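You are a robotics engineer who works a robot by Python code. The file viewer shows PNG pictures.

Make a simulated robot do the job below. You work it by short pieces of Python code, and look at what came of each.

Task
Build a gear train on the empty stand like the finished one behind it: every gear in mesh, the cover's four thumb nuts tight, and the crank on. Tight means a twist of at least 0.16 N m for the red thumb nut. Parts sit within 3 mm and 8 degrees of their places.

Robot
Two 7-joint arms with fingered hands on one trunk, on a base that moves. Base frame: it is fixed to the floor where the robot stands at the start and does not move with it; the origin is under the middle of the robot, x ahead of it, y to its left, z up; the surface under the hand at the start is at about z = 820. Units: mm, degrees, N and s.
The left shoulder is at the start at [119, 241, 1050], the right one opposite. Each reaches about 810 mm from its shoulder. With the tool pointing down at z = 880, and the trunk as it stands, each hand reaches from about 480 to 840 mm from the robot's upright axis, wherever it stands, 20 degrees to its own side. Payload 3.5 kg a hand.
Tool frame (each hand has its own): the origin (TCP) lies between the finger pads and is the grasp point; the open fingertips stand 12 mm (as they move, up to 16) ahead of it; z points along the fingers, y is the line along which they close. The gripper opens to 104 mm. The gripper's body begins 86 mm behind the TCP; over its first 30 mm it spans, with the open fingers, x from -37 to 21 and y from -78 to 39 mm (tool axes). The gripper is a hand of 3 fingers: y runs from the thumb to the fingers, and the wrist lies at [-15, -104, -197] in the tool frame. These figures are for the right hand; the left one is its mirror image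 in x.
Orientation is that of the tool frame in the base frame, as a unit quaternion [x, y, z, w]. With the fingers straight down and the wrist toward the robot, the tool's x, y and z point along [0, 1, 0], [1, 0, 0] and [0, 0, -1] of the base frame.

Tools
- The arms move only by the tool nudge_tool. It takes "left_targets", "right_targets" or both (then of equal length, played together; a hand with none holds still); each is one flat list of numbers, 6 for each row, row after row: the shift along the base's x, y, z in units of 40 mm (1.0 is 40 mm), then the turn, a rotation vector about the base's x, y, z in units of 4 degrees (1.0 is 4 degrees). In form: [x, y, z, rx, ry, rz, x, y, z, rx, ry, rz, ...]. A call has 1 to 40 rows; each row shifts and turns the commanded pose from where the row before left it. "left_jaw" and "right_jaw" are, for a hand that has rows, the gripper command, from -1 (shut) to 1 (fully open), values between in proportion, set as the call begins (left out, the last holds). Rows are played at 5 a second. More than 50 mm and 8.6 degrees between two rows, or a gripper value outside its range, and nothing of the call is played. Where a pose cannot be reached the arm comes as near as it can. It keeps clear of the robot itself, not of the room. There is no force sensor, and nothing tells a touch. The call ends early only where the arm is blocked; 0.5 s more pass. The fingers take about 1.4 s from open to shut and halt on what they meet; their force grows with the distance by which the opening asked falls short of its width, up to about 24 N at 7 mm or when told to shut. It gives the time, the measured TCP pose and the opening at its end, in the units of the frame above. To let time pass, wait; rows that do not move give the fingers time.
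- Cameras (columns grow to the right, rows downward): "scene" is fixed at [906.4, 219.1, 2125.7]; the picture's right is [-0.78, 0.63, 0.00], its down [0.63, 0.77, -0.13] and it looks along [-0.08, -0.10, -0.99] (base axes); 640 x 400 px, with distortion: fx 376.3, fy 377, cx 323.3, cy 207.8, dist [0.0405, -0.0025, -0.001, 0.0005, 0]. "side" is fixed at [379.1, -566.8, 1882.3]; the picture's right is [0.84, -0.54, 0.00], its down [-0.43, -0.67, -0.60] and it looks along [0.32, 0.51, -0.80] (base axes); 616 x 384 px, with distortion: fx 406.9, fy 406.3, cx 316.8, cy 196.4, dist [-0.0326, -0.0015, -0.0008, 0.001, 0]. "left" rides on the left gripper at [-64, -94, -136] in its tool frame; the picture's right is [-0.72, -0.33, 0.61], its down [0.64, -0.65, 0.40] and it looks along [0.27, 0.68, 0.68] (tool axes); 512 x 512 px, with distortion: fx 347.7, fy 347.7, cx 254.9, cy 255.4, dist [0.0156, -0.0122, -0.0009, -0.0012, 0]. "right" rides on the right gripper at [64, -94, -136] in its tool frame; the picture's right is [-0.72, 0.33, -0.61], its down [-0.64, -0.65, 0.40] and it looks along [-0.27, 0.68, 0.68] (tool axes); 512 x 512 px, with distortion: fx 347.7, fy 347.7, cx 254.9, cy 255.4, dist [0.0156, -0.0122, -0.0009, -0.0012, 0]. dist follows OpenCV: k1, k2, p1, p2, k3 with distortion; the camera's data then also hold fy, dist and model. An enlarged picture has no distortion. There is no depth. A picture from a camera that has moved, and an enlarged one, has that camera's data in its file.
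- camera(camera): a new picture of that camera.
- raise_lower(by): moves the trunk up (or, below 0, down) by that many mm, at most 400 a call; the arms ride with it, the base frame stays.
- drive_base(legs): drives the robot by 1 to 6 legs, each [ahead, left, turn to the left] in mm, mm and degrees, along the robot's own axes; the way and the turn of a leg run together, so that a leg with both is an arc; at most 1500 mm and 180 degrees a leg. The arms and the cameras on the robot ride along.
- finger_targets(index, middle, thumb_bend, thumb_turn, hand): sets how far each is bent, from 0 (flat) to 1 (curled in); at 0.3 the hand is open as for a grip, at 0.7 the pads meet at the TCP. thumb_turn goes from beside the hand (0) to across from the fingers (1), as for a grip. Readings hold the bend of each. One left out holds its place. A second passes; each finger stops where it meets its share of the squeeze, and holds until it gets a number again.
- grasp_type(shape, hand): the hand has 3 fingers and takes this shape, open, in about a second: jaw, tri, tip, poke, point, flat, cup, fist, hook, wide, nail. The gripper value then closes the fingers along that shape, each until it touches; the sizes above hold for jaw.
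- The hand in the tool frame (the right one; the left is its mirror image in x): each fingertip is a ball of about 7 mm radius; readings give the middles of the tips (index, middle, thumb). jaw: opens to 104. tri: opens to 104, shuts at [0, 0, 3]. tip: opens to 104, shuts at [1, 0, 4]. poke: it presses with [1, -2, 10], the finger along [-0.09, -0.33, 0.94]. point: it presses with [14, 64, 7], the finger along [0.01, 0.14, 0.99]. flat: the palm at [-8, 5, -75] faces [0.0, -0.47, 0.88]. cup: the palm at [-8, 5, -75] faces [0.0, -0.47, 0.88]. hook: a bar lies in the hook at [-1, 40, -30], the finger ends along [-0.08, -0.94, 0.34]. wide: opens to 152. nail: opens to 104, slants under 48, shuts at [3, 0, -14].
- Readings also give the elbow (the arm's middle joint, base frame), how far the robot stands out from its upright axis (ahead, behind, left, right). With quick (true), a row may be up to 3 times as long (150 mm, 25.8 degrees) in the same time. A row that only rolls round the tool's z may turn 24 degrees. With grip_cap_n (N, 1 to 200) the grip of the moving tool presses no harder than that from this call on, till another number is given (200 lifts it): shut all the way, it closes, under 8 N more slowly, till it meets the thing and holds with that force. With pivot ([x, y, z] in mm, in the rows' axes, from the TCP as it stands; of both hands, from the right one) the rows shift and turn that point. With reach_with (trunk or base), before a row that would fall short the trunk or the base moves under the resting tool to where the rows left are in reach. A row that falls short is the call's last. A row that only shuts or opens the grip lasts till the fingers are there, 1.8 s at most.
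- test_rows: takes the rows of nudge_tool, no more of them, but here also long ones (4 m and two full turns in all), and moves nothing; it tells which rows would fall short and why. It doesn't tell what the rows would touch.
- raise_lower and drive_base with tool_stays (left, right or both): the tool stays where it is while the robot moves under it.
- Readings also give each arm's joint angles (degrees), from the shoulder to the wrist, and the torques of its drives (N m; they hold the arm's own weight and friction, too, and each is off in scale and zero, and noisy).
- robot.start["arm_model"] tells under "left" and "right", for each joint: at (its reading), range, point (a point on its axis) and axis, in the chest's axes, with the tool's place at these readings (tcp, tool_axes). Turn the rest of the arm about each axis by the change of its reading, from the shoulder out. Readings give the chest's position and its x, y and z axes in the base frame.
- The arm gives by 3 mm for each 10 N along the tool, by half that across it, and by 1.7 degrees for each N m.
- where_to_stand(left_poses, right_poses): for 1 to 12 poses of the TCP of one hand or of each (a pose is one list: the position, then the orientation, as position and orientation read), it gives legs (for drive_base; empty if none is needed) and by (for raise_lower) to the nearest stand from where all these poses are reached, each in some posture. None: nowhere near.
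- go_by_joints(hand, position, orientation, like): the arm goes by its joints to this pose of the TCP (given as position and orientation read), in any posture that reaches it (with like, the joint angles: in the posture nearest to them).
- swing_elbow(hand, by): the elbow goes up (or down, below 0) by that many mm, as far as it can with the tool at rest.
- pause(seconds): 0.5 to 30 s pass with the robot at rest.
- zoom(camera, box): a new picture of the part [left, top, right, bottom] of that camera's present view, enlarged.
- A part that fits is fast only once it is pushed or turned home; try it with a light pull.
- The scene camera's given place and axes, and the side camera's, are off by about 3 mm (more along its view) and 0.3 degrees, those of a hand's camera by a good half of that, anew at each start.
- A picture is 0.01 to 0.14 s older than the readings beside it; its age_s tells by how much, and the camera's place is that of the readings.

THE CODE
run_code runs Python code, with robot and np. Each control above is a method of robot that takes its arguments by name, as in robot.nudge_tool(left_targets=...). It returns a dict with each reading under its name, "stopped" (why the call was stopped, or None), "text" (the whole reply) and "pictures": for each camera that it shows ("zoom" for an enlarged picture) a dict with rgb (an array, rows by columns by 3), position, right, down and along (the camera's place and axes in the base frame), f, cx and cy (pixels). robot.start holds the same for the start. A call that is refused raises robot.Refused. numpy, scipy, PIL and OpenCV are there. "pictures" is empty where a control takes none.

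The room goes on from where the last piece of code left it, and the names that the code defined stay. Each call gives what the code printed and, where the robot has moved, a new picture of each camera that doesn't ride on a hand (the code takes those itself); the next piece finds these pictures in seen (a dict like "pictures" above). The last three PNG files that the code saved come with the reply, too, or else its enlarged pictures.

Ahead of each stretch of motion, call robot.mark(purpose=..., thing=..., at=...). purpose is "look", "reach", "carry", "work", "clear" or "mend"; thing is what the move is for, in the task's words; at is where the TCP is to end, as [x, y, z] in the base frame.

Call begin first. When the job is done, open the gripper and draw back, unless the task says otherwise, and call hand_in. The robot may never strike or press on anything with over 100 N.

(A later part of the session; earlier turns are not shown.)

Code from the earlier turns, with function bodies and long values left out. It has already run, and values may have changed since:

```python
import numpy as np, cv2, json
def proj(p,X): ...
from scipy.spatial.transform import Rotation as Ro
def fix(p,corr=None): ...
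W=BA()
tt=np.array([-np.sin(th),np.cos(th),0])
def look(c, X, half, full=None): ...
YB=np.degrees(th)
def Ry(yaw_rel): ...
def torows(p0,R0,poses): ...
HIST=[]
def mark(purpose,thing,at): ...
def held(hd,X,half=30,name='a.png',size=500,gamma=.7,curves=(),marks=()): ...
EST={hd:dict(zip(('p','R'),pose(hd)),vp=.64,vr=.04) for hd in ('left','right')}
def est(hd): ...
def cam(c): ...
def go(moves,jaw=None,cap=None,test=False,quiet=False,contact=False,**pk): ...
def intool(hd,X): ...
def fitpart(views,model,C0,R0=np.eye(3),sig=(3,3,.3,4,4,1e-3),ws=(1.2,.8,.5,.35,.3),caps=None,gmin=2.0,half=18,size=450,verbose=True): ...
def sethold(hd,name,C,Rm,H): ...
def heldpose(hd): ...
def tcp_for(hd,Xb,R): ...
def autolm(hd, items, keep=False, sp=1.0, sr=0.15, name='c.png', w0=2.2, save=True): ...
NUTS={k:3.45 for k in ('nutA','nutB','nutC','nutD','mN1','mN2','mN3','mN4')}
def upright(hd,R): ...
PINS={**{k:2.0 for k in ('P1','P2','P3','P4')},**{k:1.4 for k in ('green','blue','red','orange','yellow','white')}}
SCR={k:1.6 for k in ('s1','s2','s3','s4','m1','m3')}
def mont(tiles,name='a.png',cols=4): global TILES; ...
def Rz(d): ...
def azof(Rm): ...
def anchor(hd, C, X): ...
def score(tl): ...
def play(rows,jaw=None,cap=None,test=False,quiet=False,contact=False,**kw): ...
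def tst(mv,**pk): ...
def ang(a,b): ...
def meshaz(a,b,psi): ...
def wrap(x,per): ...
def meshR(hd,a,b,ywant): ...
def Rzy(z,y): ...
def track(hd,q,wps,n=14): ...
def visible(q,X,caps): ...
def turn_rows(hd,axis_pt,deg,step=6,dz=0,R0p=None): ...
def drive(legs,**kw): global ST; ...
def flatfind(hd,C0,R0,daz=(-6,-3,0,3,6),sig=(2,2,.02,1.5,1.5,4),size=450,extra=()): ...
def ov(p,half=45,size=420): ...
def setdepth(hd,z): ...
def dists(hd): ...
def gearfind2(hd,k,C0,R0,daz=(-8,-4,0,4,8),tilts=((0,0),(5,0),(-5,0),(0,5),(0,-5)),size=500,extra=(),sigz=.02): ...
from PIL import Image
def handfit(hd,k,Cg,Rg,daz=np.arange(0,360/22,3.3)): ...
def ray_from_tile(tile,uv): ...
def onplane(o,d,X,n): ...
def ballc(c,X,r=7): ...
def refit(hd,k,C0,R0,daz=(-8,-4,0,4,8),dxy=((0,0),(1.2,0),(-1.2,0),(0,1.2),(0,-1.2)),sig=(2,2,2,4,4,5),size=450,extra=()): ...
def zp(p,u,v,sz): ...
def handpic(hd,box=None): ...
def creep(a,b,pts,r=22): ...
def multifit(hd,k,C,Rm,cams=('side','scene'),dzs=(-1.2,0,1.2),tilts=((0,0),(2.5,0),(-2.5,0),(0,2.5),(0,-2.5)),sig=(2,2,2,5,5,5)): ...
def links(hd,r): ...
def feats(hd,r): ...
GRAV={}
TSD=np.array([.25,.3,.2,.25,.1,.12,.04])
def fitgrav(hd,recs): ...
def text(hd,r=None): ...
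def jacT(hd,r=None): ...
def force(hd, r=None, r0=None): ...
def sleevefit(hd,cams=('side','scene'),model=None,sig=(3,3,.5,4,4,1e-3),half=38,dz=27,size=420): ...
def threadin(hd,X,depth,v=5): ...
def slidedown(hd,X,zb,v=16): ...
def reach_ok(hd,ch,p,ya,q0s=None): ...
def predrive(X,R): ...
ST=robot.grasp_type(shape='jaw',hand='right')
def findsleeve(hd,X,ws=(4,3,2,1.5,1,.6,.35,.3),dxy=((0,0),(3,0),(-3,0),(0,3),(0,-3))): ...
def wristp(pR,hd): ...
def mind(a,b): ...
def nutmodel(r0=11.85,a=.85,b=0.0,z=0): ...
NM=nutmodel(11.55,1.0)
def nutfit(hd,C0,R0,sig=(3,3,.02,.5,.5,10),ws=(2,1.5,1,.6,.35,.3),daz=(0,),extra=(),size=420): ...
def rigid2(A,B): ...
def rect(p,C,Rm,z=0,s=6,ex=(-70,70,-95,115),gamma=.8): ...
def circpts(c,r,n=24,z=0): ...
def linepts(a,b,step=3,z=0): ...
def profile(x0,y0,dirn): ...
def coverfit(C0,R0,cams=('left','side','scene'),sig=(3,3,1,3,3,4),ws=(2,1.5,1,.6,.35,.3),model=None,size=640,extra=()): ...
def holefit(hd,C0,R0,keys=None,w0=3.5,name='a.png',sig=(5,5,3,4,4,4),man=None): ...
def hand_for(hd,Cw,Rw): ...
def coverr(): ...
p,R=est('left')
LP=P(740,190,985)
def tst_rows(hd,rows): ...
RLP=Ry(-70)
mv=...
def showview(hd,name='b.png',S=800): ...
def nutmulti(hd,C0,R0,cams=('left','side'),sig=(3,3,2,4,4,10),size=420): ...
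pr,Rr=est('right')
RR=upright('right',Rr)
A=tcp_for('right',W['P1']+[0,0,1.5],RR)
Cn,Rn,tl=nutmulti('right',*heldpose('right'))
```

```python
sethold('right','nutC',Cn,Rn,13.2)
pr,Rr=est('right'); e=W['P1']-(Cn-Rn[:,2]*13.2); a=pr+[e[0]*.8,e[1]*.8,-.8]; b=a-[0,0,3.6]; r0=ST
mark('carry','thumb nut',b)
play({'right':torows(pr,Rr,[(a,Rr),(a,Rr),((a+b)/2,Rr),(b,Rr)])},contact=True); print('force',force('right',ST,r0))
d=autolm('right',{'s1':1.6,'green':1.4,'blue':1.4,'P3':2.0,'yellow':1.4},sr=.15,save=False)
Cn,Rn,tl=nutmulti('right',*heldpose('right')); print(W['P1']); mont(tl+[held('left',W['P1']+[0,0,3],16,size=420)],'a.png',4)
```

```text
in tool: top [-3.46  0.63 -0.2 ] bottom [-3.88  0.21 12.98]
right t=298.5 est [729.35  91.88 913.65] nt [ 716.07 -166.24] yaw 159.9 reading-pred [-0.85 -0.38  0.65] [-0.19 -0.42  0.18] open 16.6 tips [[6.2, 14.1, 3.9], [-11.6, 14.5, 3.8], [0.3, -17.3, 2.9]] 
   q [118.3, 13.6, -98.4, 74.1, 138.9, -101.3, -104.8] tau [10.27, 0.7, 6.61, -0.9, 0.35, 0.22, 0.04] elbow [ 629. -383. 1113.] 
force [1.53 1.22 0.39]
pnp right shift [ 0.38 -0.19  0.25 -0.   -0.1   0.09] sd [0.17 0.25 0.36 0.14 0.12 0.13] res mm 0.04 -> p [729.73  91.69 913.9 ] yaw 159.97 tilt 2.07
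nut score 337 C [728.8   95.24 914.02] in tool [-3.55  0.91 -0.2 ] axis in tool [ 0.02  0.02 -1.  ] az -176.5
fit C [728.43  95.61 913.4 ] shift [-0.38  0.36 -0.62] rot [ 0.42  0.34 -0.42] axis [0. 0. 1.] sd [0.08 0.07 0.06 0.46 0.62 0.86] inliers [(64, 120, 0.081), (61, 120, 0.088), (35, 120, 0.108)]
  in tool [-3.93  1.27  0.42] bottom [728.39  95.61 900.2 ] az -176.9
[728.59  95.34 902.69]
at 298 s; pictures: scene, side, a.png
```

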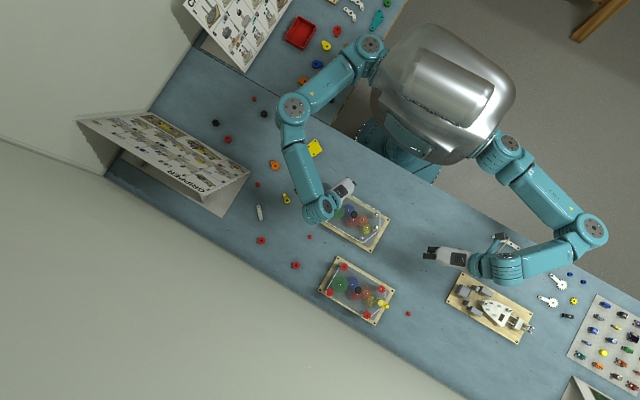

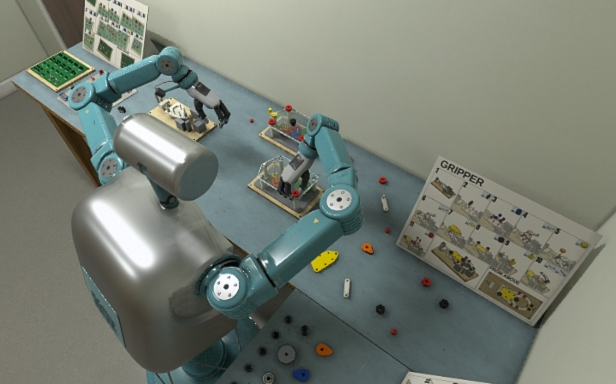

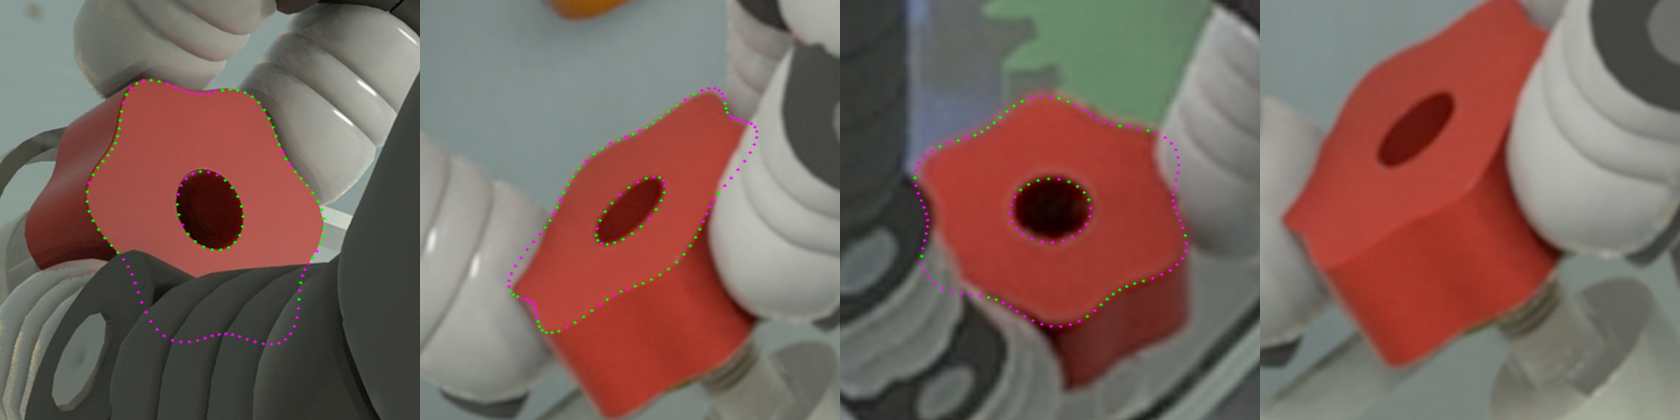

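```python
sethold('right','nutC',Cn,Rn,13.2)
pr,Rr=est('right'); r0=ST
mark('work','thumb nut',pr-[0,0,2])
play({'right':torows(pr,Rr,[(pr-[0,0,1],Rr),(pr-[0,0,2],Rr)])},contact=True); print('force',force('right',ST,r0))
d=autolm('right',{'s1':1.6,'green':1.4,'blue':1.4,'P3':2.0,'yellow':1.4},sr=.15,save=False)
Cn,Rn,tl=nutmulti('right',*heldpose('right')); mont(tl+[held('left',W['P1']+[0,0,3],16,size=420)],'a.png',4)
```

```text
in tool: top [-3.93  1.27  0.42] bottom [-4.32  1.03 13.61]
right t=299.4 est [729.73  91.69 911.9 ] nt [ 716.36 -166.55] yaw 160.0 reading-pred [-0.73  0.31  1.8 ] [-0.1  -0.4   0.09] open 17.2 tips [[5.6, 13.0, 3.9], [-11.6, 14.5, 3.8], [-1.1, -16.9, 3.4]] 
   q [118.2, 13.8, -98.3, 74.4, 138.8, -101.1, -104.8] tau [9.3, 0.24, 5.52, -0.4, 0.2, 0.23, 0.0] elbow [ 631. -385. 1112.] 
force [-1.29 -0.37 -4.02]
pnp right shift [-0.47 -0.4   1.   -0.03 -0.02  0.04] sd [0.17 0.26 0.37 0.14 0.11 0.12] res mm 0.03 -> p [729.26  91.3  912.91] yaw 160.01 tilt 2.08
nut score 331 C [727.71  96.   912.4 ] in tool [-4.72  1.51  0.4 ] axis in tool [ 0.03  0.01 -1.  ] az -176.8
fit C [728.51  95.66 913.39] shift [ 0.8  -0.34  0.99] rot [ 0.2  -0.73 -0.08] axis [-0.  0.  1.] sd [0.08 0.07 0.06 0.43 0.6  0.84] inliers [(76, 120, 0.085), (59, 120, 0.07), (41, 120, 0.105)]
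  in tool [-4.35  0.74 -0.6 ] bottom [728.51  95.66 900.19] az -176.9
at 299 s; pictures: scene, side, a.png
```

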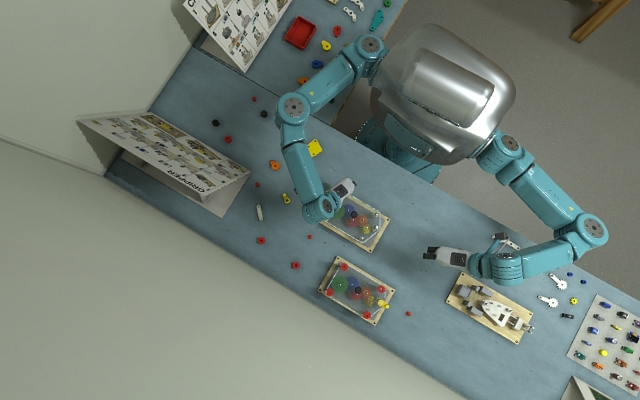

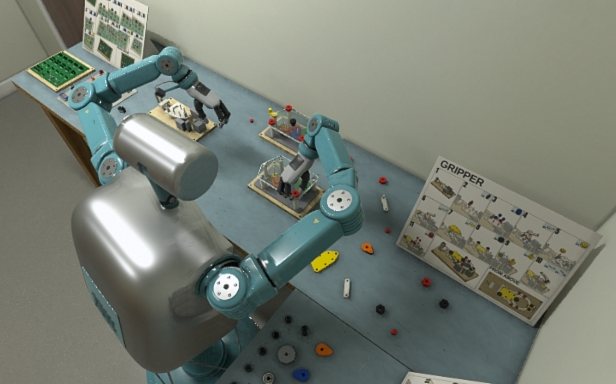

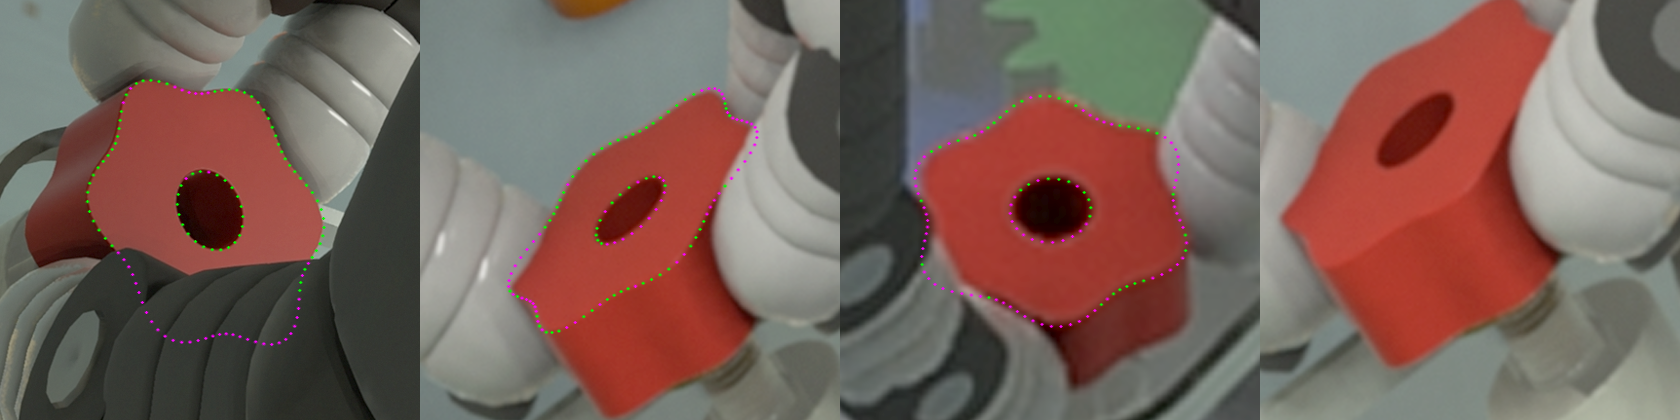

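```python
sethold('right','nutC',Cn,Rn,13.2)
def screw_rows(hd,ax,deg,dz=0,step=8.3,ramp=(3,6)):
    p,R=est(hd); a=abs(deg); st=list(ramp); n=int(np.ceil((a-2*sum(st))/step))
    if n>=1: inc=st+[(a-2*sum(st))/n]*n+st[::-1]
    else: n=max(1,int(np.ceil(a/4))); inc=[a/n]*n
    c=np.array([ax[0],ax[1],0]); poses=[]
    for s in np.cumsum(inc):
        Q=Rz(np.sign(deg)*s); poses.append((Q@(p-c)+c+[0,0,dz*s/a],Q@R))
    return torows(p,R,poses)
def twist(hd,r=None):
    # force and moment about the vertical that the hand exerts
    e=text(hd,r); J=jacT(hd,r)[:,[0,1,2,5]]; x=np.linalg.lstsq(J/TSD[:,None],e/TSD,rcond=None)[0]; return x
rows=screw_rows('right',W['P1'],-180,-.8)
play({'right':rows},contact=True); print(text('right'),twist('right'))
d=autolm('right',{'s1':1.6,'s2':1.6,'green':1.4,'blue':1.4,'P2':2.0,'nutA':3.45,'nutB':3.45},sr=.15)
Cn,Rn,tl=nutmulti('right',*heldpose('right')); mont(tl+[held('left',W['P1']+[0,0,3],16,size=420)],'a.png',4)
```

```text
in tool: top [-4.35  0.74 -0.6 ] bottom [-4.74  0.46 12.59]
right t=304.6 est [727.92  99.38 912.11] nt [ 717.32 -158.71] yaw -20.0 reading-pred [0.68 0.82 1.39] [ 0.4  -0.1  -0.12] open 17.9 tips [[6.0, 14.4, 4.2], [-9.7, 15.7, 4.8], [0.4, -16.2, 2.0]] 
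   q [150.1, 14.1, -117.6, 126.7, 81.0, -71.1, 123.7] tau [6.83, 1.03, 3.89, -1.12, 0.17, -0.76, -0.02] elbow [ 559. -382. 1247.] 
[ 0.01 -1.24 -1.27  1.71  0.46 -0.54 -0.09] [-1.31 -3.42 -0.84 -0.02]
pnp right shift [-0.36  0.1  -0.25  0.16 -0.19 -0.11] sd [0.14 0.09 0.2  0.05 0.03 0.02] res mm 0.65 -> p [727.55  99.48 911.86] yaw -20.10 tilt 2.33
nut score 309 C [729.11  94.93 912.33] in tool [-4.54  1.56 -0.58] axis in tool [ 0.04  0.03 -1.  ] az 5.5
fit C [728.67  95.25 912.94] shift [-0.45  0.32  0.61] rot [0.1  0.61 0.05] axis [0.01 0.   1.  ] sd [0.11 0.1  0.1  0.48 0.63 0.96] inliers [(72, 120, 0.068), (56, 120, 0.1), (20, 120, 0.127)]
  in tool [-4.2   1.13 -1.2 ] bottom [728.51  95.25 899.74] az 5.6
at 305 s; pictures: scene, side, c.png, a.png
```

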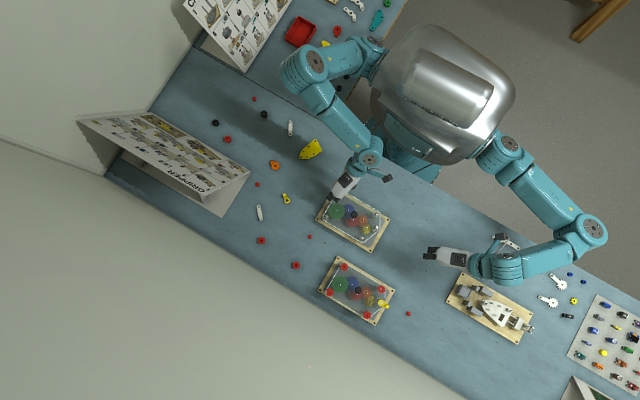

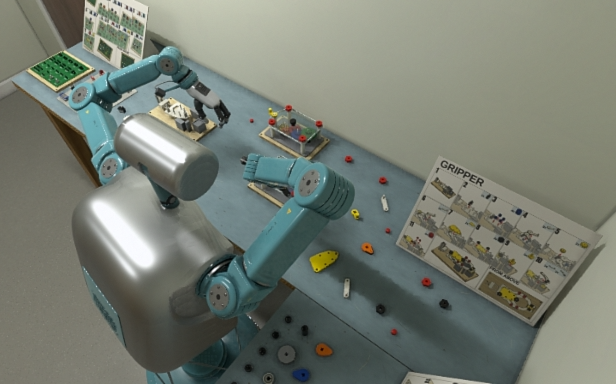

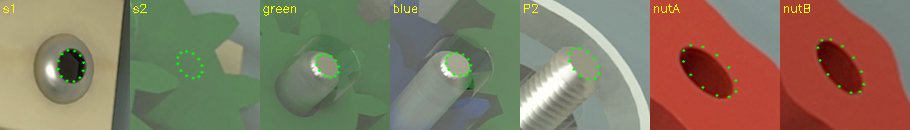

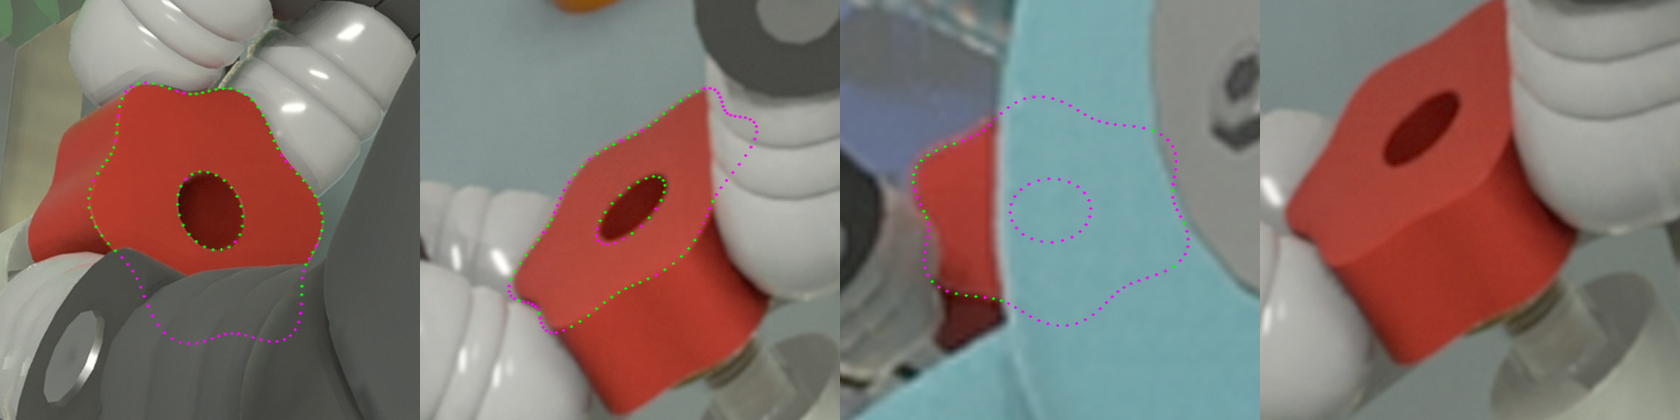

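```python
def back_rows(hd,post,yaw1,ztop,step=13,c=(-3.0,.8,-1.0),lead=2,lift=0):
    p,R=est(hd); R1=Ry(yaw1); X=np.array([*W[post][:2],ztop]); y0=YAW[hd]; deg=yaw1-y0
    ramp=[4,9]; n=int(np.ceil((deg-2*sum(ramp))/step)); inc=ramp+[(deg-2*sum(ramp))/n]*n+ramp[::-1]; c0=R.T@(X-p); dR=Ro.from_matrix(Ry(y0).T@R).as_rotvec(); poses=[(p,R)]*lead
    for s in np.cumsum(inc):
        f=s/deg; Rs=Ry(y0+s)@Ro.from_rotvec(dR*(1-f)).as_matrix(); poses.append((X-Rs@(c0*(1-f)+np.array(c)*f)+[0,0,lift*min(1,4*f,4*(1-f))],Rs))
    return torows(p,R,poses)
YAW={'right':-20.1}
play({'right':screw_rows('right',W['P1'],-30,-.1)},contact=True,quiet=True); YAW['right']-=30
rows=back_rows('right','P1',190,912.8); print(len(rows),tst_rows('right',rows))
play({'right':rows},{'right':36},quick=True); YAW['right']=190
def nutz(post,z0,az0,cams=('left','side','right'),sxy=.3):
    X=np.array([*W[post][:2],z0]); vs=[look(c,X-[0,0,4],20) for c in cams]; res=[]
    for a in (0,15,30,45):
        C,Rm,tl=fitpart(vs,NM,X,Rz(az0+a),sig=(sxy,sxy,2,1,1,10),ws=(1.5,1,.6,.35,.3),half=18,size=420,gmin=1.2,verbose=False); res.append((sum(score([t]) for t in tl),C,Rm,tl))
    s,C,Rm,tl=max(res,key=lambda a:a[0]); print(post,'nut top z %.2f'%C[2],'xy off',(C-X)[:2],'az %.1f'%(azof(Rm)%60),'tilt',Rm[:2,2].round(3),s); return C,Rm,tl
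Cn,Rn,tl=nutz('P1',912.8,0,cams=('left','side'))
C2,R2,t2_=nutfit('right',Cn,Rn,daz=(-8,0,8))
mont(tl+t2_+[held('left',W['P1']+[0,0,3],16,size=420)],'a.png',4)
```

```text
23 ok
right t=312.0 est [730.63  93.35 911.8 ] nt [ 717.78 -165.3 ] yaw -169.9 reading-pred [-0.89  1.55  1.3 ] [ 0.1  -0.06  0.42] open 34.7 tips [[5.6, 25.5, 3.7], [-11.2, 25.0, 3.6], [0.2, -25.8, 3.9]] 
   q [119.0, 6.4, -98.3, 71.1, 132.0, -113.0, -129.6] tau [9.79, 0.6, 5.97, -1.17, 0.25, -0.48, 0.08] elbow [ 640. -345. 1113.] 
P1 nut top z 912.53 xy off [0.04 0.66] az 36.7 tilt [ 0. -0.] 552
nut score 466 C [728.38  94.85 912.53] in tool [-2.42  1.18 -0.73] axis in tool [-0.    0.01 -1.  ] az 36.5
at 312 s; pictures: scene, side, a.png
```

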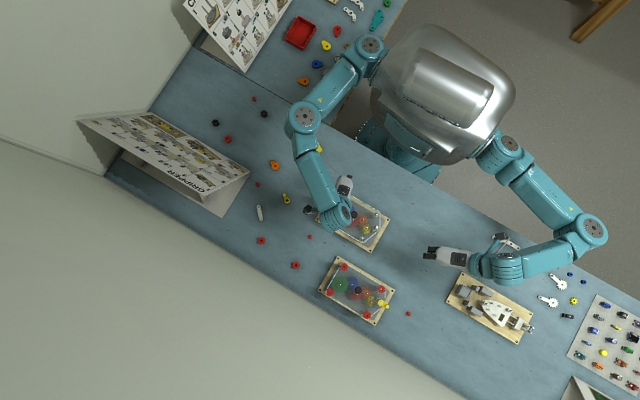

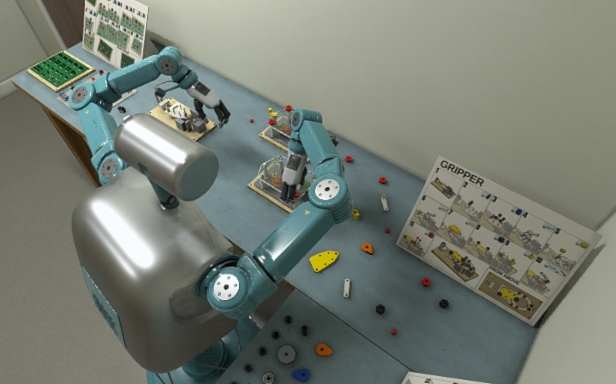

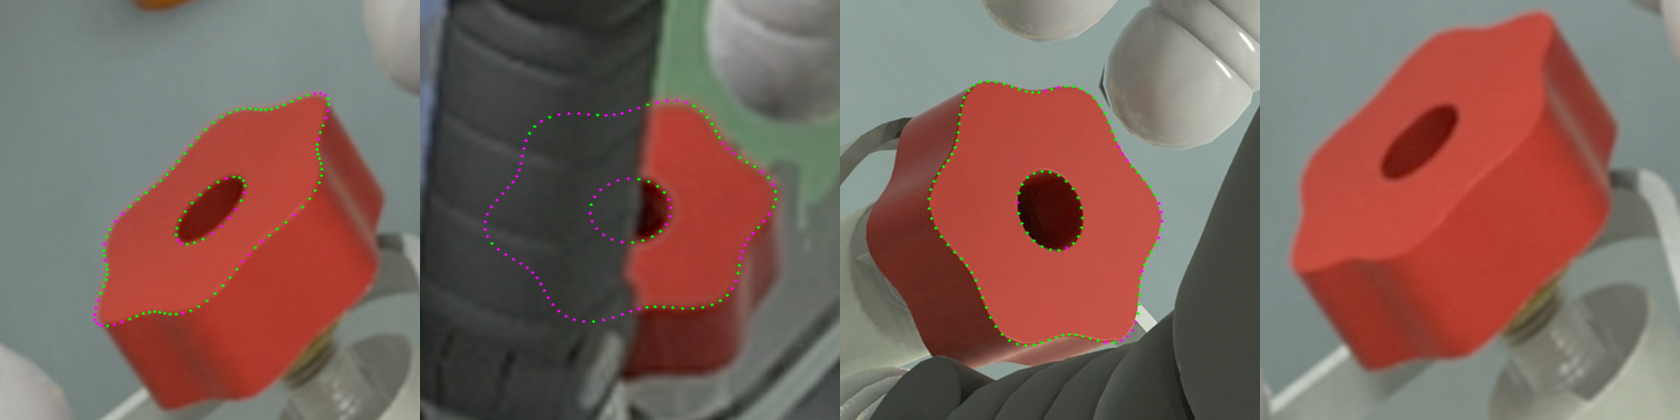

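```python
def stroke(hd,post,deg,dz,close=True,cap=16,quiet=True):
    rows=screw_rows(hd,W[post],-deg,dz)
    if close: rows=[np.zeros(6)]*3+list(rows)
    play({hd:rows},{hd:8} if close else None,cap,contact=True,quiet=quiet); YAW[hd]-=deg
    print('yaw',round(YAW[hd],1),'open',ST[hd+'_grip_width'],'ext',text(hd),'F,Mz',twist(hd))
anchor('right',C2,np.array([*W['P1'][:2],C2[2]]))
stroke('right','P1',240,-1.0)
Cn,Rn,tl=nutz('P1',911.5,0,cams=('left','side'))
mont(tl+[held('left',W['P1']+[0,0,3],16,size=420)],'a.png',4)
```

```text
anchor right [0.2  0.49 0.  ]
yaw -50 open 17.5 ext [ 0.91 -0.27 -0.18  0.1   0.43 -0.93 -0.05] F,Mz [-1.8  -3.38  3.34 -0.07]
P1 nut top z 912.09 xy off [ 0.06 -1.19] az 39.7 tilt [0.   0.01] 253
at 320 s; pictures: scene, side, a.png
```

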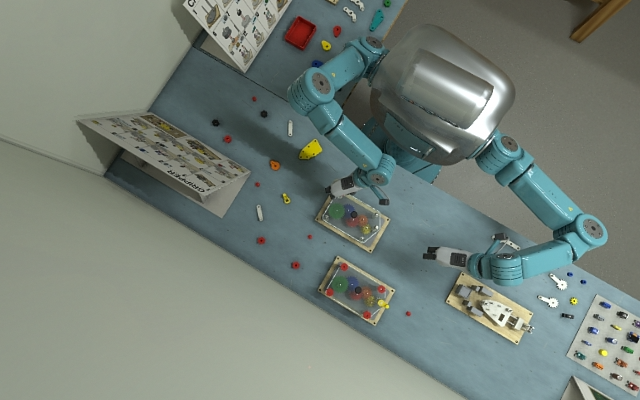

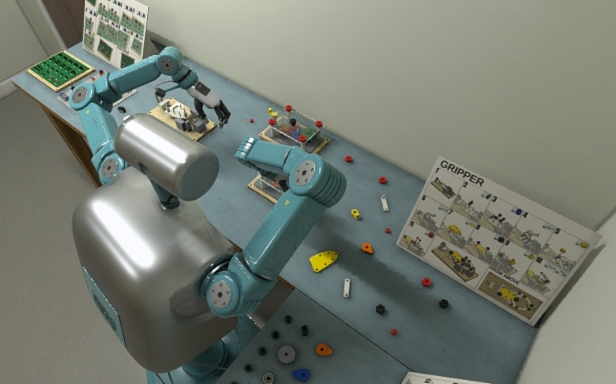

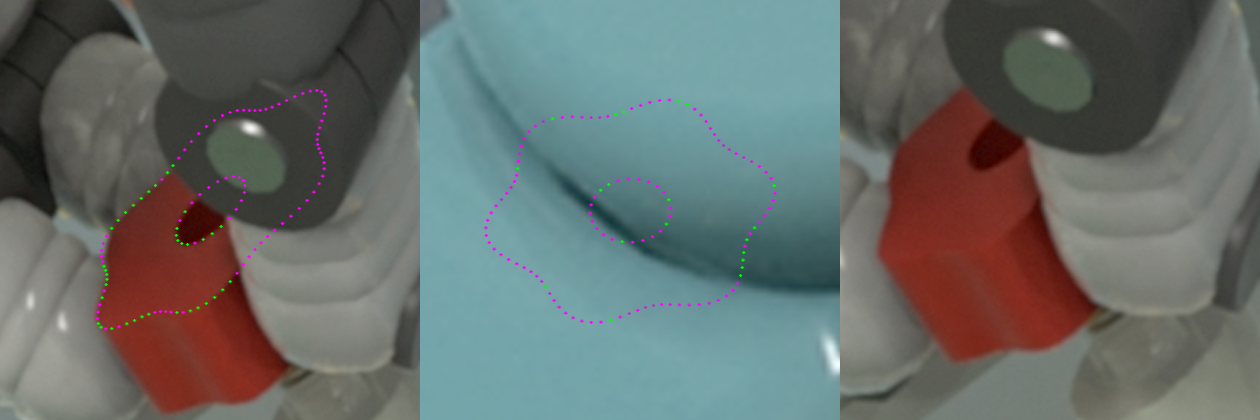

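```python
pa=held('left',W['P1']+[0,0,3],16,size=420)
rows=back_rows('right','P1',190,911.7)
play({'right':rows},{'right':36},quick=True); YAW['right']=190
Cn,Rn,tl=nutz('P1',911.7,0,cams=('left','side'))
C2,R2,t2_=nutfit('right',Cn,Rn,daz=(-8,0,8))
mont(tl+t2_+[held('left',W['P1']+[0,0,3],16,size=420)],'a.png',4)
```

```text
right t=326.0 est [730.01  93.3  910.7 ] nt [ 717.18 -165.13] yaw -170.0 reading-pred [-2.09  1.15  1.3 ] [-0.07 -0.36  0.  ] open 35.4 tips [[5.7, 25.6, 4.6], [-10.6, 25.5, 4.6], [-0.4, -25.1, 3.1]] 
   q [118.1, 6.7, -97.6, 71.8, 131.1, -112.8, -128.7] tau [10.38, 1.23, 6.31, -0.48, 0.34, -0.44, 0.11] elbow [ 637. -349. 1111.] 
P1 nut top z 912.36 xy off [-0.08  0.1 ] az 36.2 tilt [-0. -0.] 535
nut score 434 C [729.61  95.41 912.36] in tool [-2.01 -0.73 -1.66] axis in tool [-0.01  0.01 -1.  ] az 36.2
at 326 s; pictures: scene, side, a.png
```

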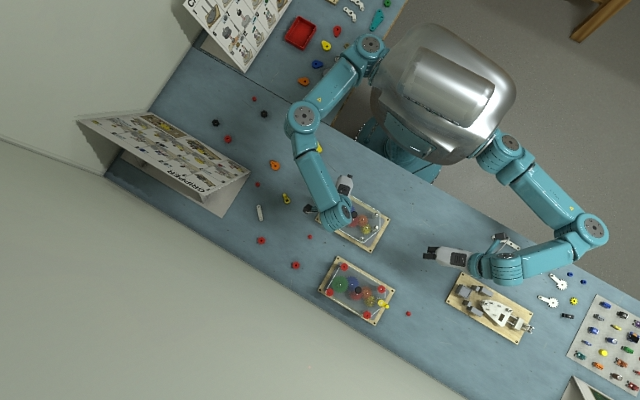

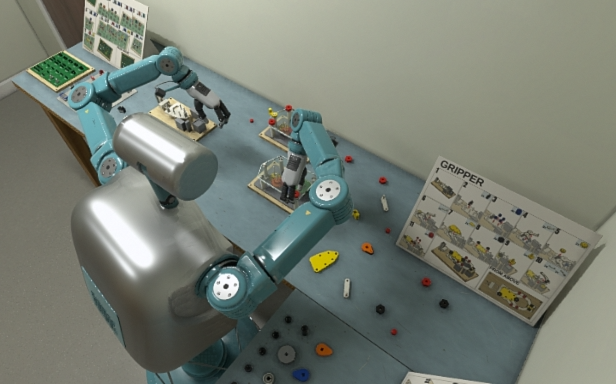

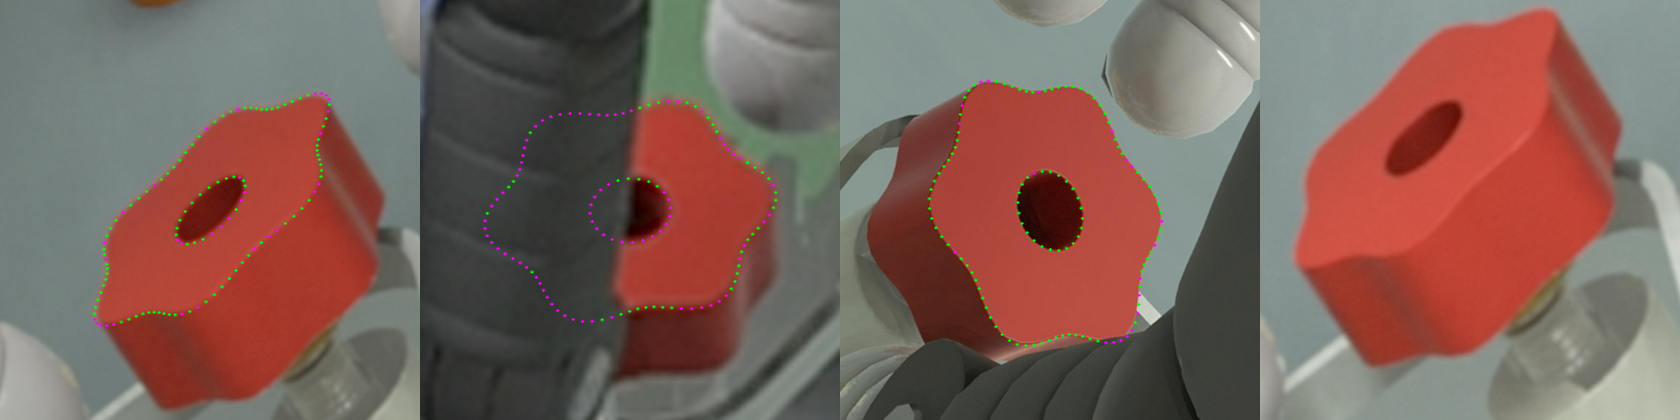

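```python
LML={'s3':1.6,'s4':1.6,'s1':1.6,'P2':2.0,'P4':2.0,'P3':2.0,'nutA':3.45,'nutB':3.45}
d=autolm('left',LML,sr=.15)
Cn,Rn,tl=nutz('P1',911.7,0,cams=('left','side'))
C2,R2,t2_=nutfit('right',Cn,Rn,daz=(-8,0,8))
for i in (1,2,3,4):
    X=W['mN%d'%i]; vs=[look(c,X-[0,0,4],20) for c in ('side','scene')]; C,Rm,t_=fitpart(vs,NM,X,Rz(YB+30),sig=(1,1,2,1,1,10),ws=(1,.6,.35,.3),half=18,size=420,gmin=1.2,verbose=False); print(i,C[2],X[2])
mont(tl+t2_+t_[:1],'a.png',4)
```

```text
pnp left shift [-0.2   0.    0.02  0.04 -0.04  0.03] sd [0.16 0.19 0.28 0.04 0.03 0.02] res mm 0.63 -> p [629.36 434.19 983.51] yaw -69.75 tilt 0.20
P1 nut top z 912.26 xy off [-0.14  0.33] az 36.0 tilt [-0.  0.] 524
nut score 457 C [729.52  95.42 912.26] in tool [-2.07 -0.65 -1.56] axis in tool [-0.01  0.01 -1.  ] az 36.4
1 910.3291543281179 910.5912422192155
2 911.3041340599497 910.3064788980803
3 910.1105742614438 910.8155893665942
4 910.2433380200215 910.8182398068382
at 326 s; pictures: c.png, a.png
```

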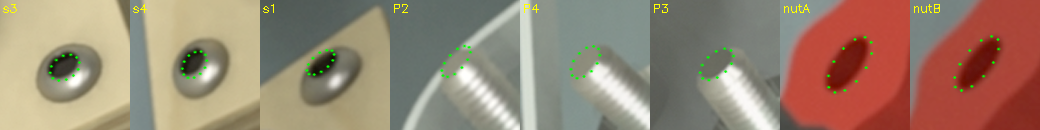

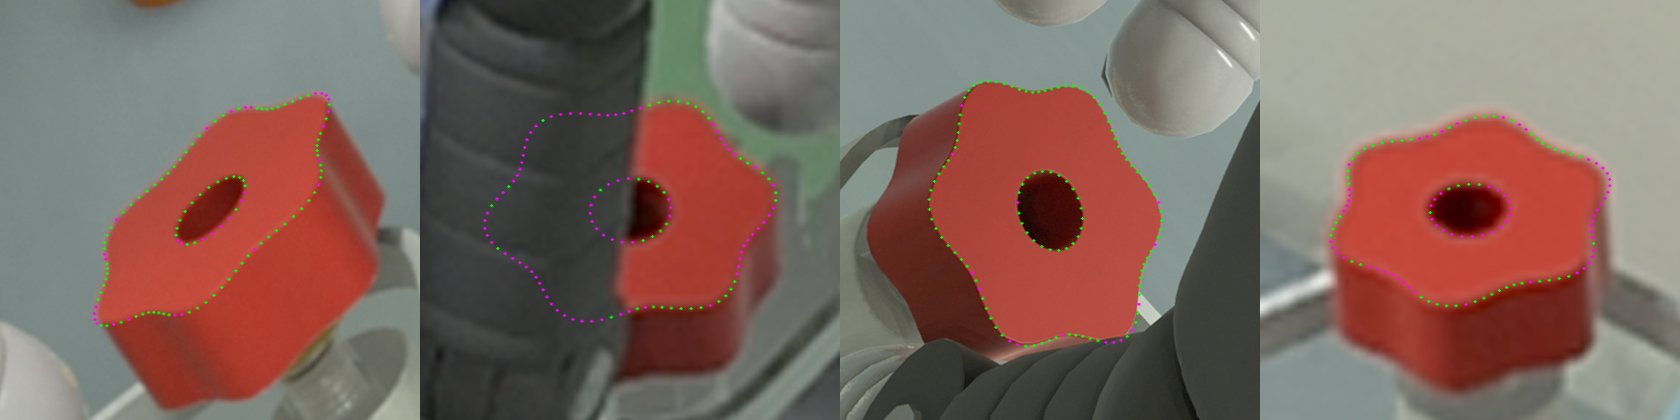

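```python
def recentre(hd,post,z,az):
    C2,R2,t2_=nutfit(hd,np.array([*W[post][:2],z]),Rz(az),daz=(-8,0,8)); anchor(hd,C2,np.array([*W[post][:2],z])); return azof(R2),t2_
def swing(hd,post,yaw1,z,lift=0):
    play({hd:back_rows(hd,post,yaw1,z,lift=lift)},{hd:36},quick=True,quiet=True); YAW[hd]=yaw1
def closeturn(hd,post,z,deg,cap=16,c=(-3.0,.8,-1.0)):
    # centre on the nut while the fingers close, then turn
    p,R=est(hd); a=np.array([*W[post][:2],z])-R@np.array(c); pre=torows(p,R,[(a,R),(a,R),(a,R)])
    EST[hd]['p']=a; rows=screw_rows(hd,W[post],-deg,-deg/360); EST[hd]['p']=p
    play({hd:list(pre)+list(rows)},{hd:8},cap,contact=True,quiet=True); YAW[hd]-=deg
    print('yaw',round(YAW[hd],1),'open',ST[hd+'_grip_width'],'ext',text(hd),'F,Mz',twist(hd))
anchor('right',C2,np.array([*W['P1'][:2],C2[2]]))
z=912.25
closeturn('right','P1',z,240); z-=.67
swing('right','P1',190,z); az,_=recentre('right','P1',z,36)
closeturn('right','P1',z,240); z-=.67
swing('right','P1',190,z)
d=autolm('left',LML,sr=.15,save=False)
Cn,Rn,tl=nutz('P1',z,0,cams=('left','side')); az,t2_=recentre('right','P1',Cn[2],azof(Rn))
mont(tl+t2_+[held('left',W['P1']+[0,0,3],16,size=420)],'a.png',4)
```

```text
anchor right [-0.94 -0.08  0.  ]
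yaw -50 open 16.9 ext [ 1.13  0.33 -0.67  0.16  0.36 -1.52 -0.07] F,Mz [-1.05 -5.47  4.25 -0.07]
nut score 499 C [728.73  94.92 911.58] in tool [-3.05  0.49 -0.36] axis in tool [-0.01  0.02 -1.  ] az 40.0
anchor right [-0.15  0.42  0.  ]
yaw -50 open 15.0 ext [ 0.61  0.47 -1.5  -0.02  0.25 -1.42 -0.05] F,Mz [ 0.74 -5.48  1.87 -0.07]
pnp left shift [-0.   -0.15  0.02 -0.03 -0.05 -0.02] sd [0.16 0.19 0.29 0.04 0.03 0.03] res mm 0.56 -> p [629.36 434.04 983.52] yaw -69.77 tilt 0.25
P1 nut top z 910.78 xy off [-0.06  0.17] az 43.9 tilt [-0.01 -0.  ] 487
nut score 459 C [727.91  95.02 910.78] in tool [-4.15  1.68 -0.17] axis in tool [-0.01  0.01 -1.  ] az -16.7
anchor right [0.68 0.32 0.  ]
at 353 s; pictures: scene, side, a.png
```

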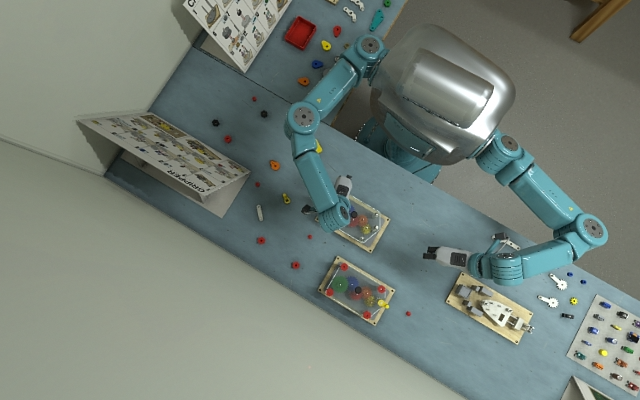

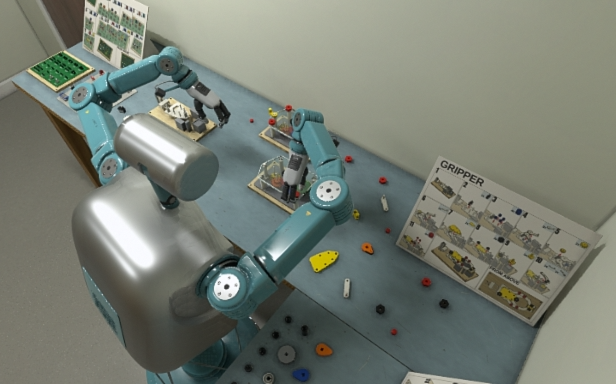

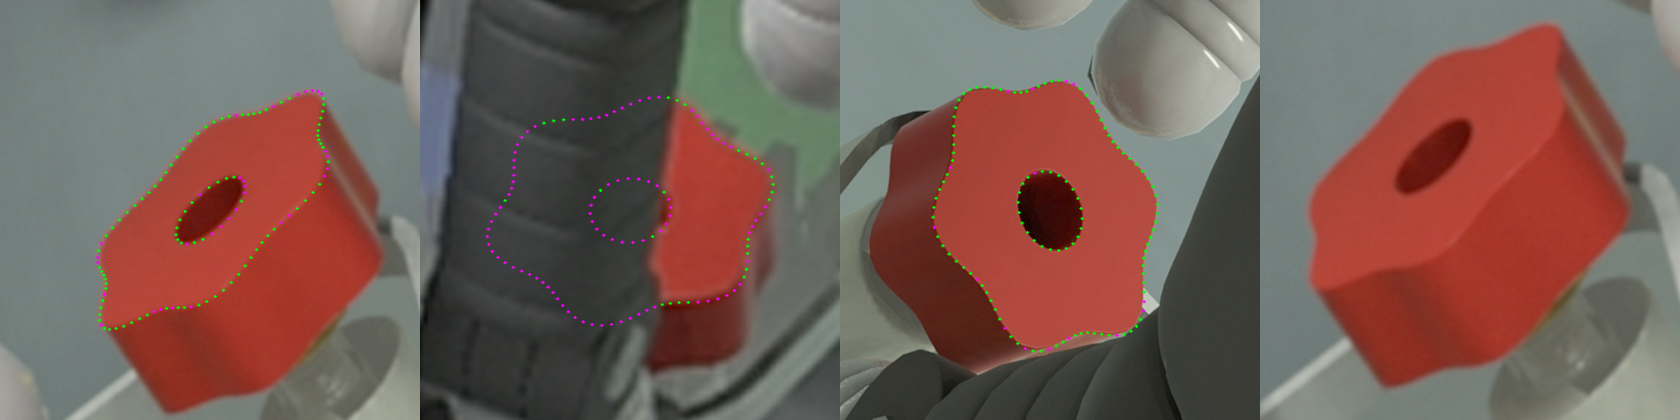

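```python
def nutstate(hd,post,z,az):
    C2,R2,t2_=nutfit(hd,np.array([*W[post][:2],z]),Rz(az),sig=(3,3,.02,2,2,15),daz=(-12,0,12,24)); lag=wrap(azof(R2)-(YAW[hd]+YB),60); print('   nut az %.1f, relative to hand %.1f'%(azof(R2),lag)); return azof(R2),t2_
z=910.75; print('free',text('right'),twist('right'))
closeturn('right','P1',z,80,cap=24); az,ta=nutstate('right','P1',z-.2,43.7-80)
stroke('right','P1',40,-.1,close=False,cap=None); az,tb=nutstate('right','P1',z-.3,az-40)
mont(ta+tb+[held('left',W['P1']+[0,0,3],16,size=420)],'a.png',4)
```

```text
free [-0.44 -0.86  0.46 -0.25  0.13 -0.19 -0.04] [-0.93  0.19  0.23  0.05]
yaw 110 open 16.3 ext [ 2.02  0.29  1.52 -2.26 -0.35  1.28 -0.1 ] F,Mz [ 4.76  3.49  3.16 -0.11]
nut score 247 C [729.87  96.91 910.55] in tool [-4.99  1.17 -1.02] axis in tool [-0.02  0.02 -1.  ] az -33.0
   nut az -33.0, relative to hand 16.8
yaw 70 open 15.6 ext [ 2.15  0.31  0.89 -2.6  -0.33  0.62 -0.06] F,Mz [ 3.92  0.68  3.61 -0.06]
nut score 270 C [731.11  95.75 910.45] in tool [-5.53  1.21 -1.02] axis in tool [-0.    0.01 -1.  ] az -67.6
   nut az -67.6, relative to hand 22.1
at 358 s; pictures: scene, side, a.png
```

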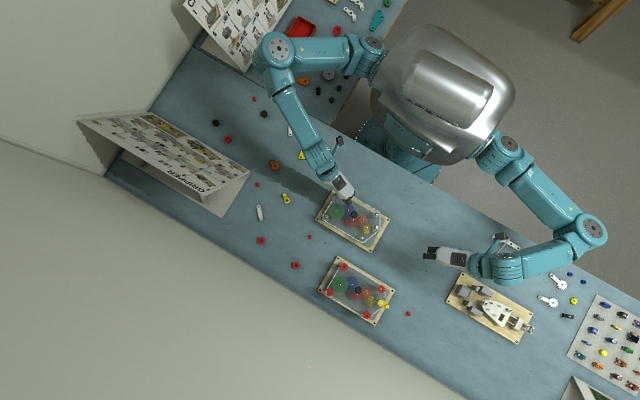

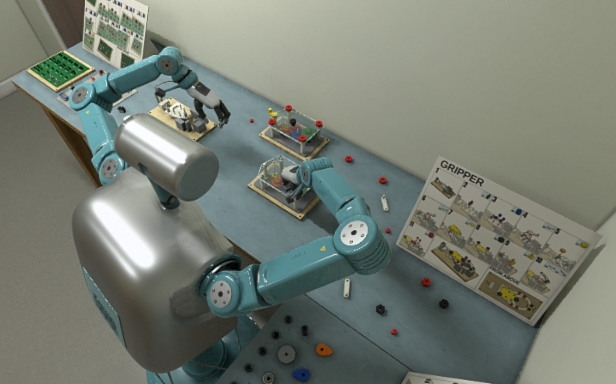

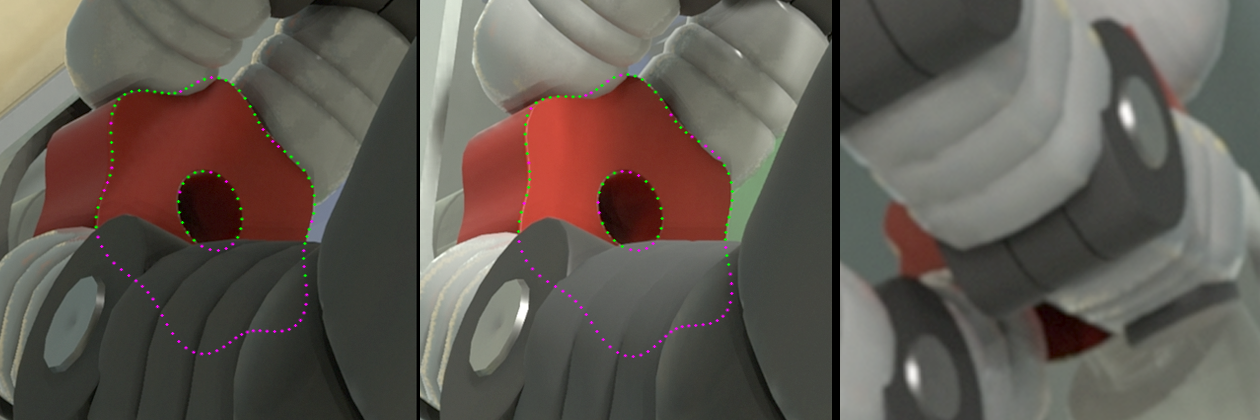

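```python
J=jacT('right'); print(J.round(3))
Jw=J[:,[0,1,2,5]]/TSD[:,None]; print(np.sqrt(np.diag(np.linalg.inv(Jw.T@Jw))))
print(GRAV['right'][28:].round(2))
def tw7(hd,post,r=None):
    r=r or ST; e=text(hd,r); J=jacT(hd,r); return e[6]/J[6,5]
for r in HIST[-14:]: print(r['time'],r['right_grip_width'],r['right_joint torques'],text('right',r).round(2),jacT('right',r)[6].round(3))
```

```text
[[ 0.14  0.03  0.34  0.21 -0.98  0.  ]
 [ 0.19 -0.17  0.11  0.56  0.12 -0.82]
 [-0.06  0.24  0.33  0.77 -0.44  0.46]
 [-0.41 -0.05 -0.14 -0.33  0.33  0.88]
 [-0.15  0.03  0.03  0.13  0.94 -0.31]
 [ 0.05  0.19  0.1   0.97 -0.18 -0.14]
 [-0.04  0.01  0.01 -0.    0.6  -0.8 ]]
[0.42 0.66 0.6  0.05]
[-0.66 -0.23  1.19  0.47  0.2   0.1   0.01 -0.38  0.01  0.    0.08 -0.01 -0.    0.  ]
297.3 16.3 [10.06, -0.25, 6.25, -1.05, 0.5, -0.33, 0.04] [-0.43 -0.68 -0.07 -0.19  0.09 -0.12 -0.03] [-0.01 -0.04  0.01 -0.62 -0.02 -0.78]
298.5 16.6 [10.27, 0.7, 6.61, -0.9, 0.35, 0.22, 0.04] [-0.07  0.27  0.27 -0.07 -0.06  0.43 -0.03] [-0.01 -0.04  0.01 -0.62 -0.03 -0.79]
299.4 17.2 [9.3, 0.24, 5.52, -0.4, 0.2, 0.23, 0.0] [-1.62 -0.18 -0.83  0.38 -0.22  0.44 -0.07] [-0.01 -0.04  0.01 -0.62 -0.03 -0.79]
304.6 17.9 [6.83, 1.03, 3.89, -1.12, 0.17, -0.76, -0.02] [ 0.01 -1.24 -1.27  1.71  0.46 -0.54 -0.09] [ 0.01  0.04  0.01  0.62  0.03 -0.78]
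306.0 18.1 [6.77, 1.7, 4.89, -1.43, 0.48, -0.58, -0.06] [-0.96 -1.49 -0.46  1.25  0.77 -0.17 -0.13] [ 0.03  0.03  0.01  0.56 -0.28 -0.78]
312.0 34.7 [9.79, 0.6, 5.97, -1.17, 0.25, -0.48, 0.08] [-0.6  -0.27  0.01 -0.24 -0.   -0.08  0.01] [ 0.01 -0.04  0.01 -0.52 -0.3  -0.8 ]
319.8 17.5 [8.05, 2.83, 5.26, -2.65, 0.16, -1.32, 0.02] [ 0.91 -0.27 -0.18  0.1   0.43 -0.93 -0.05] [ 0.03  0.03  0.01  0.52 -0.29 -0.8 ]
326.0 35.4 [10.38, 1.23, 6.31, -0.48, 0.34, -0.44, 0.11] [ 0.35  0.43  0.29  0.32  0.09 -0.04  0.04] [ 0.01 -0.04  0.01 -0.52 -0.3  -0.8 ]
333.2 16.9 [8.17, 3.54, 4.7, -2.67, 0.09, -1.9, 0.0] [ 1.13  0.33 -0.67  0.16  0.36 -1.52 -0.07] [ 0.03  0.02  0.01  0.52 -0.29 -0.8 ]
339.3 36.3 [10.03, 1.03, 6.25, -0.73, 0.26, -0.38, 0.11] [-0.22  0.17  0.28  0.16  0.01  0.03  0.04] [ 0.01 -0.04  0.01 -0.52 -0.3  -0.8 ]
347.1 15.0 [7.77, 3.76, 3.77, -2.94, -0.02, -1.8, 0.02] [ 0.61  0.47 -1.5  -0.02  0.25 -1.42 -0.05] [ 0.03  0.03  0.01  0.52 -0.29 -0.8 ]
353.1 36.0 [9.93, -0.09, 6.45, -1.06, 0.38, -0.59, 0.03] [-0.44 -0.86  0.46 -0.25  0.13 -0.19 -0.04] [ 0.01 -0.04  0.01 -0.52 -0.3  -0.8 ]
356.5 16.3 [10.64, -0.16, 8.82, -3.53, 0.08, 1.57, -0.03] [ 2.02  0.29  1.52 -2.26 -0.35  1.28 -0.1 ] [-0.04 -0.01  0.01 -0.39  0.46 -0.8 ]
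358.3 15.6 [9.28, -0.72, 7.68, -5.04, -0.18, 1.3, 0.01] [ 2.15  0.31  0.89 -2.6  -0.33  0.62 -0.06] [-0.04  0.01  0.01 -0.    0.6  -0.8 ]
at 358 s; pictures: none, as the robot has not moved
```

```python
def turnon(hd,post,deg,ease=.25):
    # a further turn; the shift eases the sideways force that the drives show
    F=twist(hd)[:3]; sh=-np.array([F[0],F[1],0])*ease; rows=np.array(screw_rows(hd,W[post],-deg,-deg/360,ramp=(3,5))); rows[:,:3]+=sh/40/len(rows)
    play({hd:list(rows)},contact=True,quiet=True); YAW[hd]-=deg
    print('yaw',round(YAW[hd],1),'open',ST[hd+'_grip_width'],'ext',text(hd),'F,Mz',twist(hd),ST[hd+'_fingertips'])
turnon('right','P1',30); az,ta=nutstate('right','P1',z-.35,az-30)
mont(ta+[held('left',W['P1']+[0,0,3],16,size=420),held('side',W['P1']+[0,0,3],20,size=420)],'a.png',4)
```

```text
yaw 40 open 15.6 ext [ 2.43  0.48  0.03 -1.84 -0.4  -0.85 -0.08] F,Mz [ 2.77 -4.22  4.84 -0.08] [[6.0, 11.7, 3.2], [-11.3, 17.0, 4.2], [-0.8, -14.0, 1.5]]
nut score 249 C [730.33  94.51 910.4 ] in tool [-5.69  1.59 -1.05] axis in tool [-0.01  0.01 -1.  ] az -95.9
   nut az -95.9, relative to hand 23.8
at 360 s; pictures: scene, side, a.png
```

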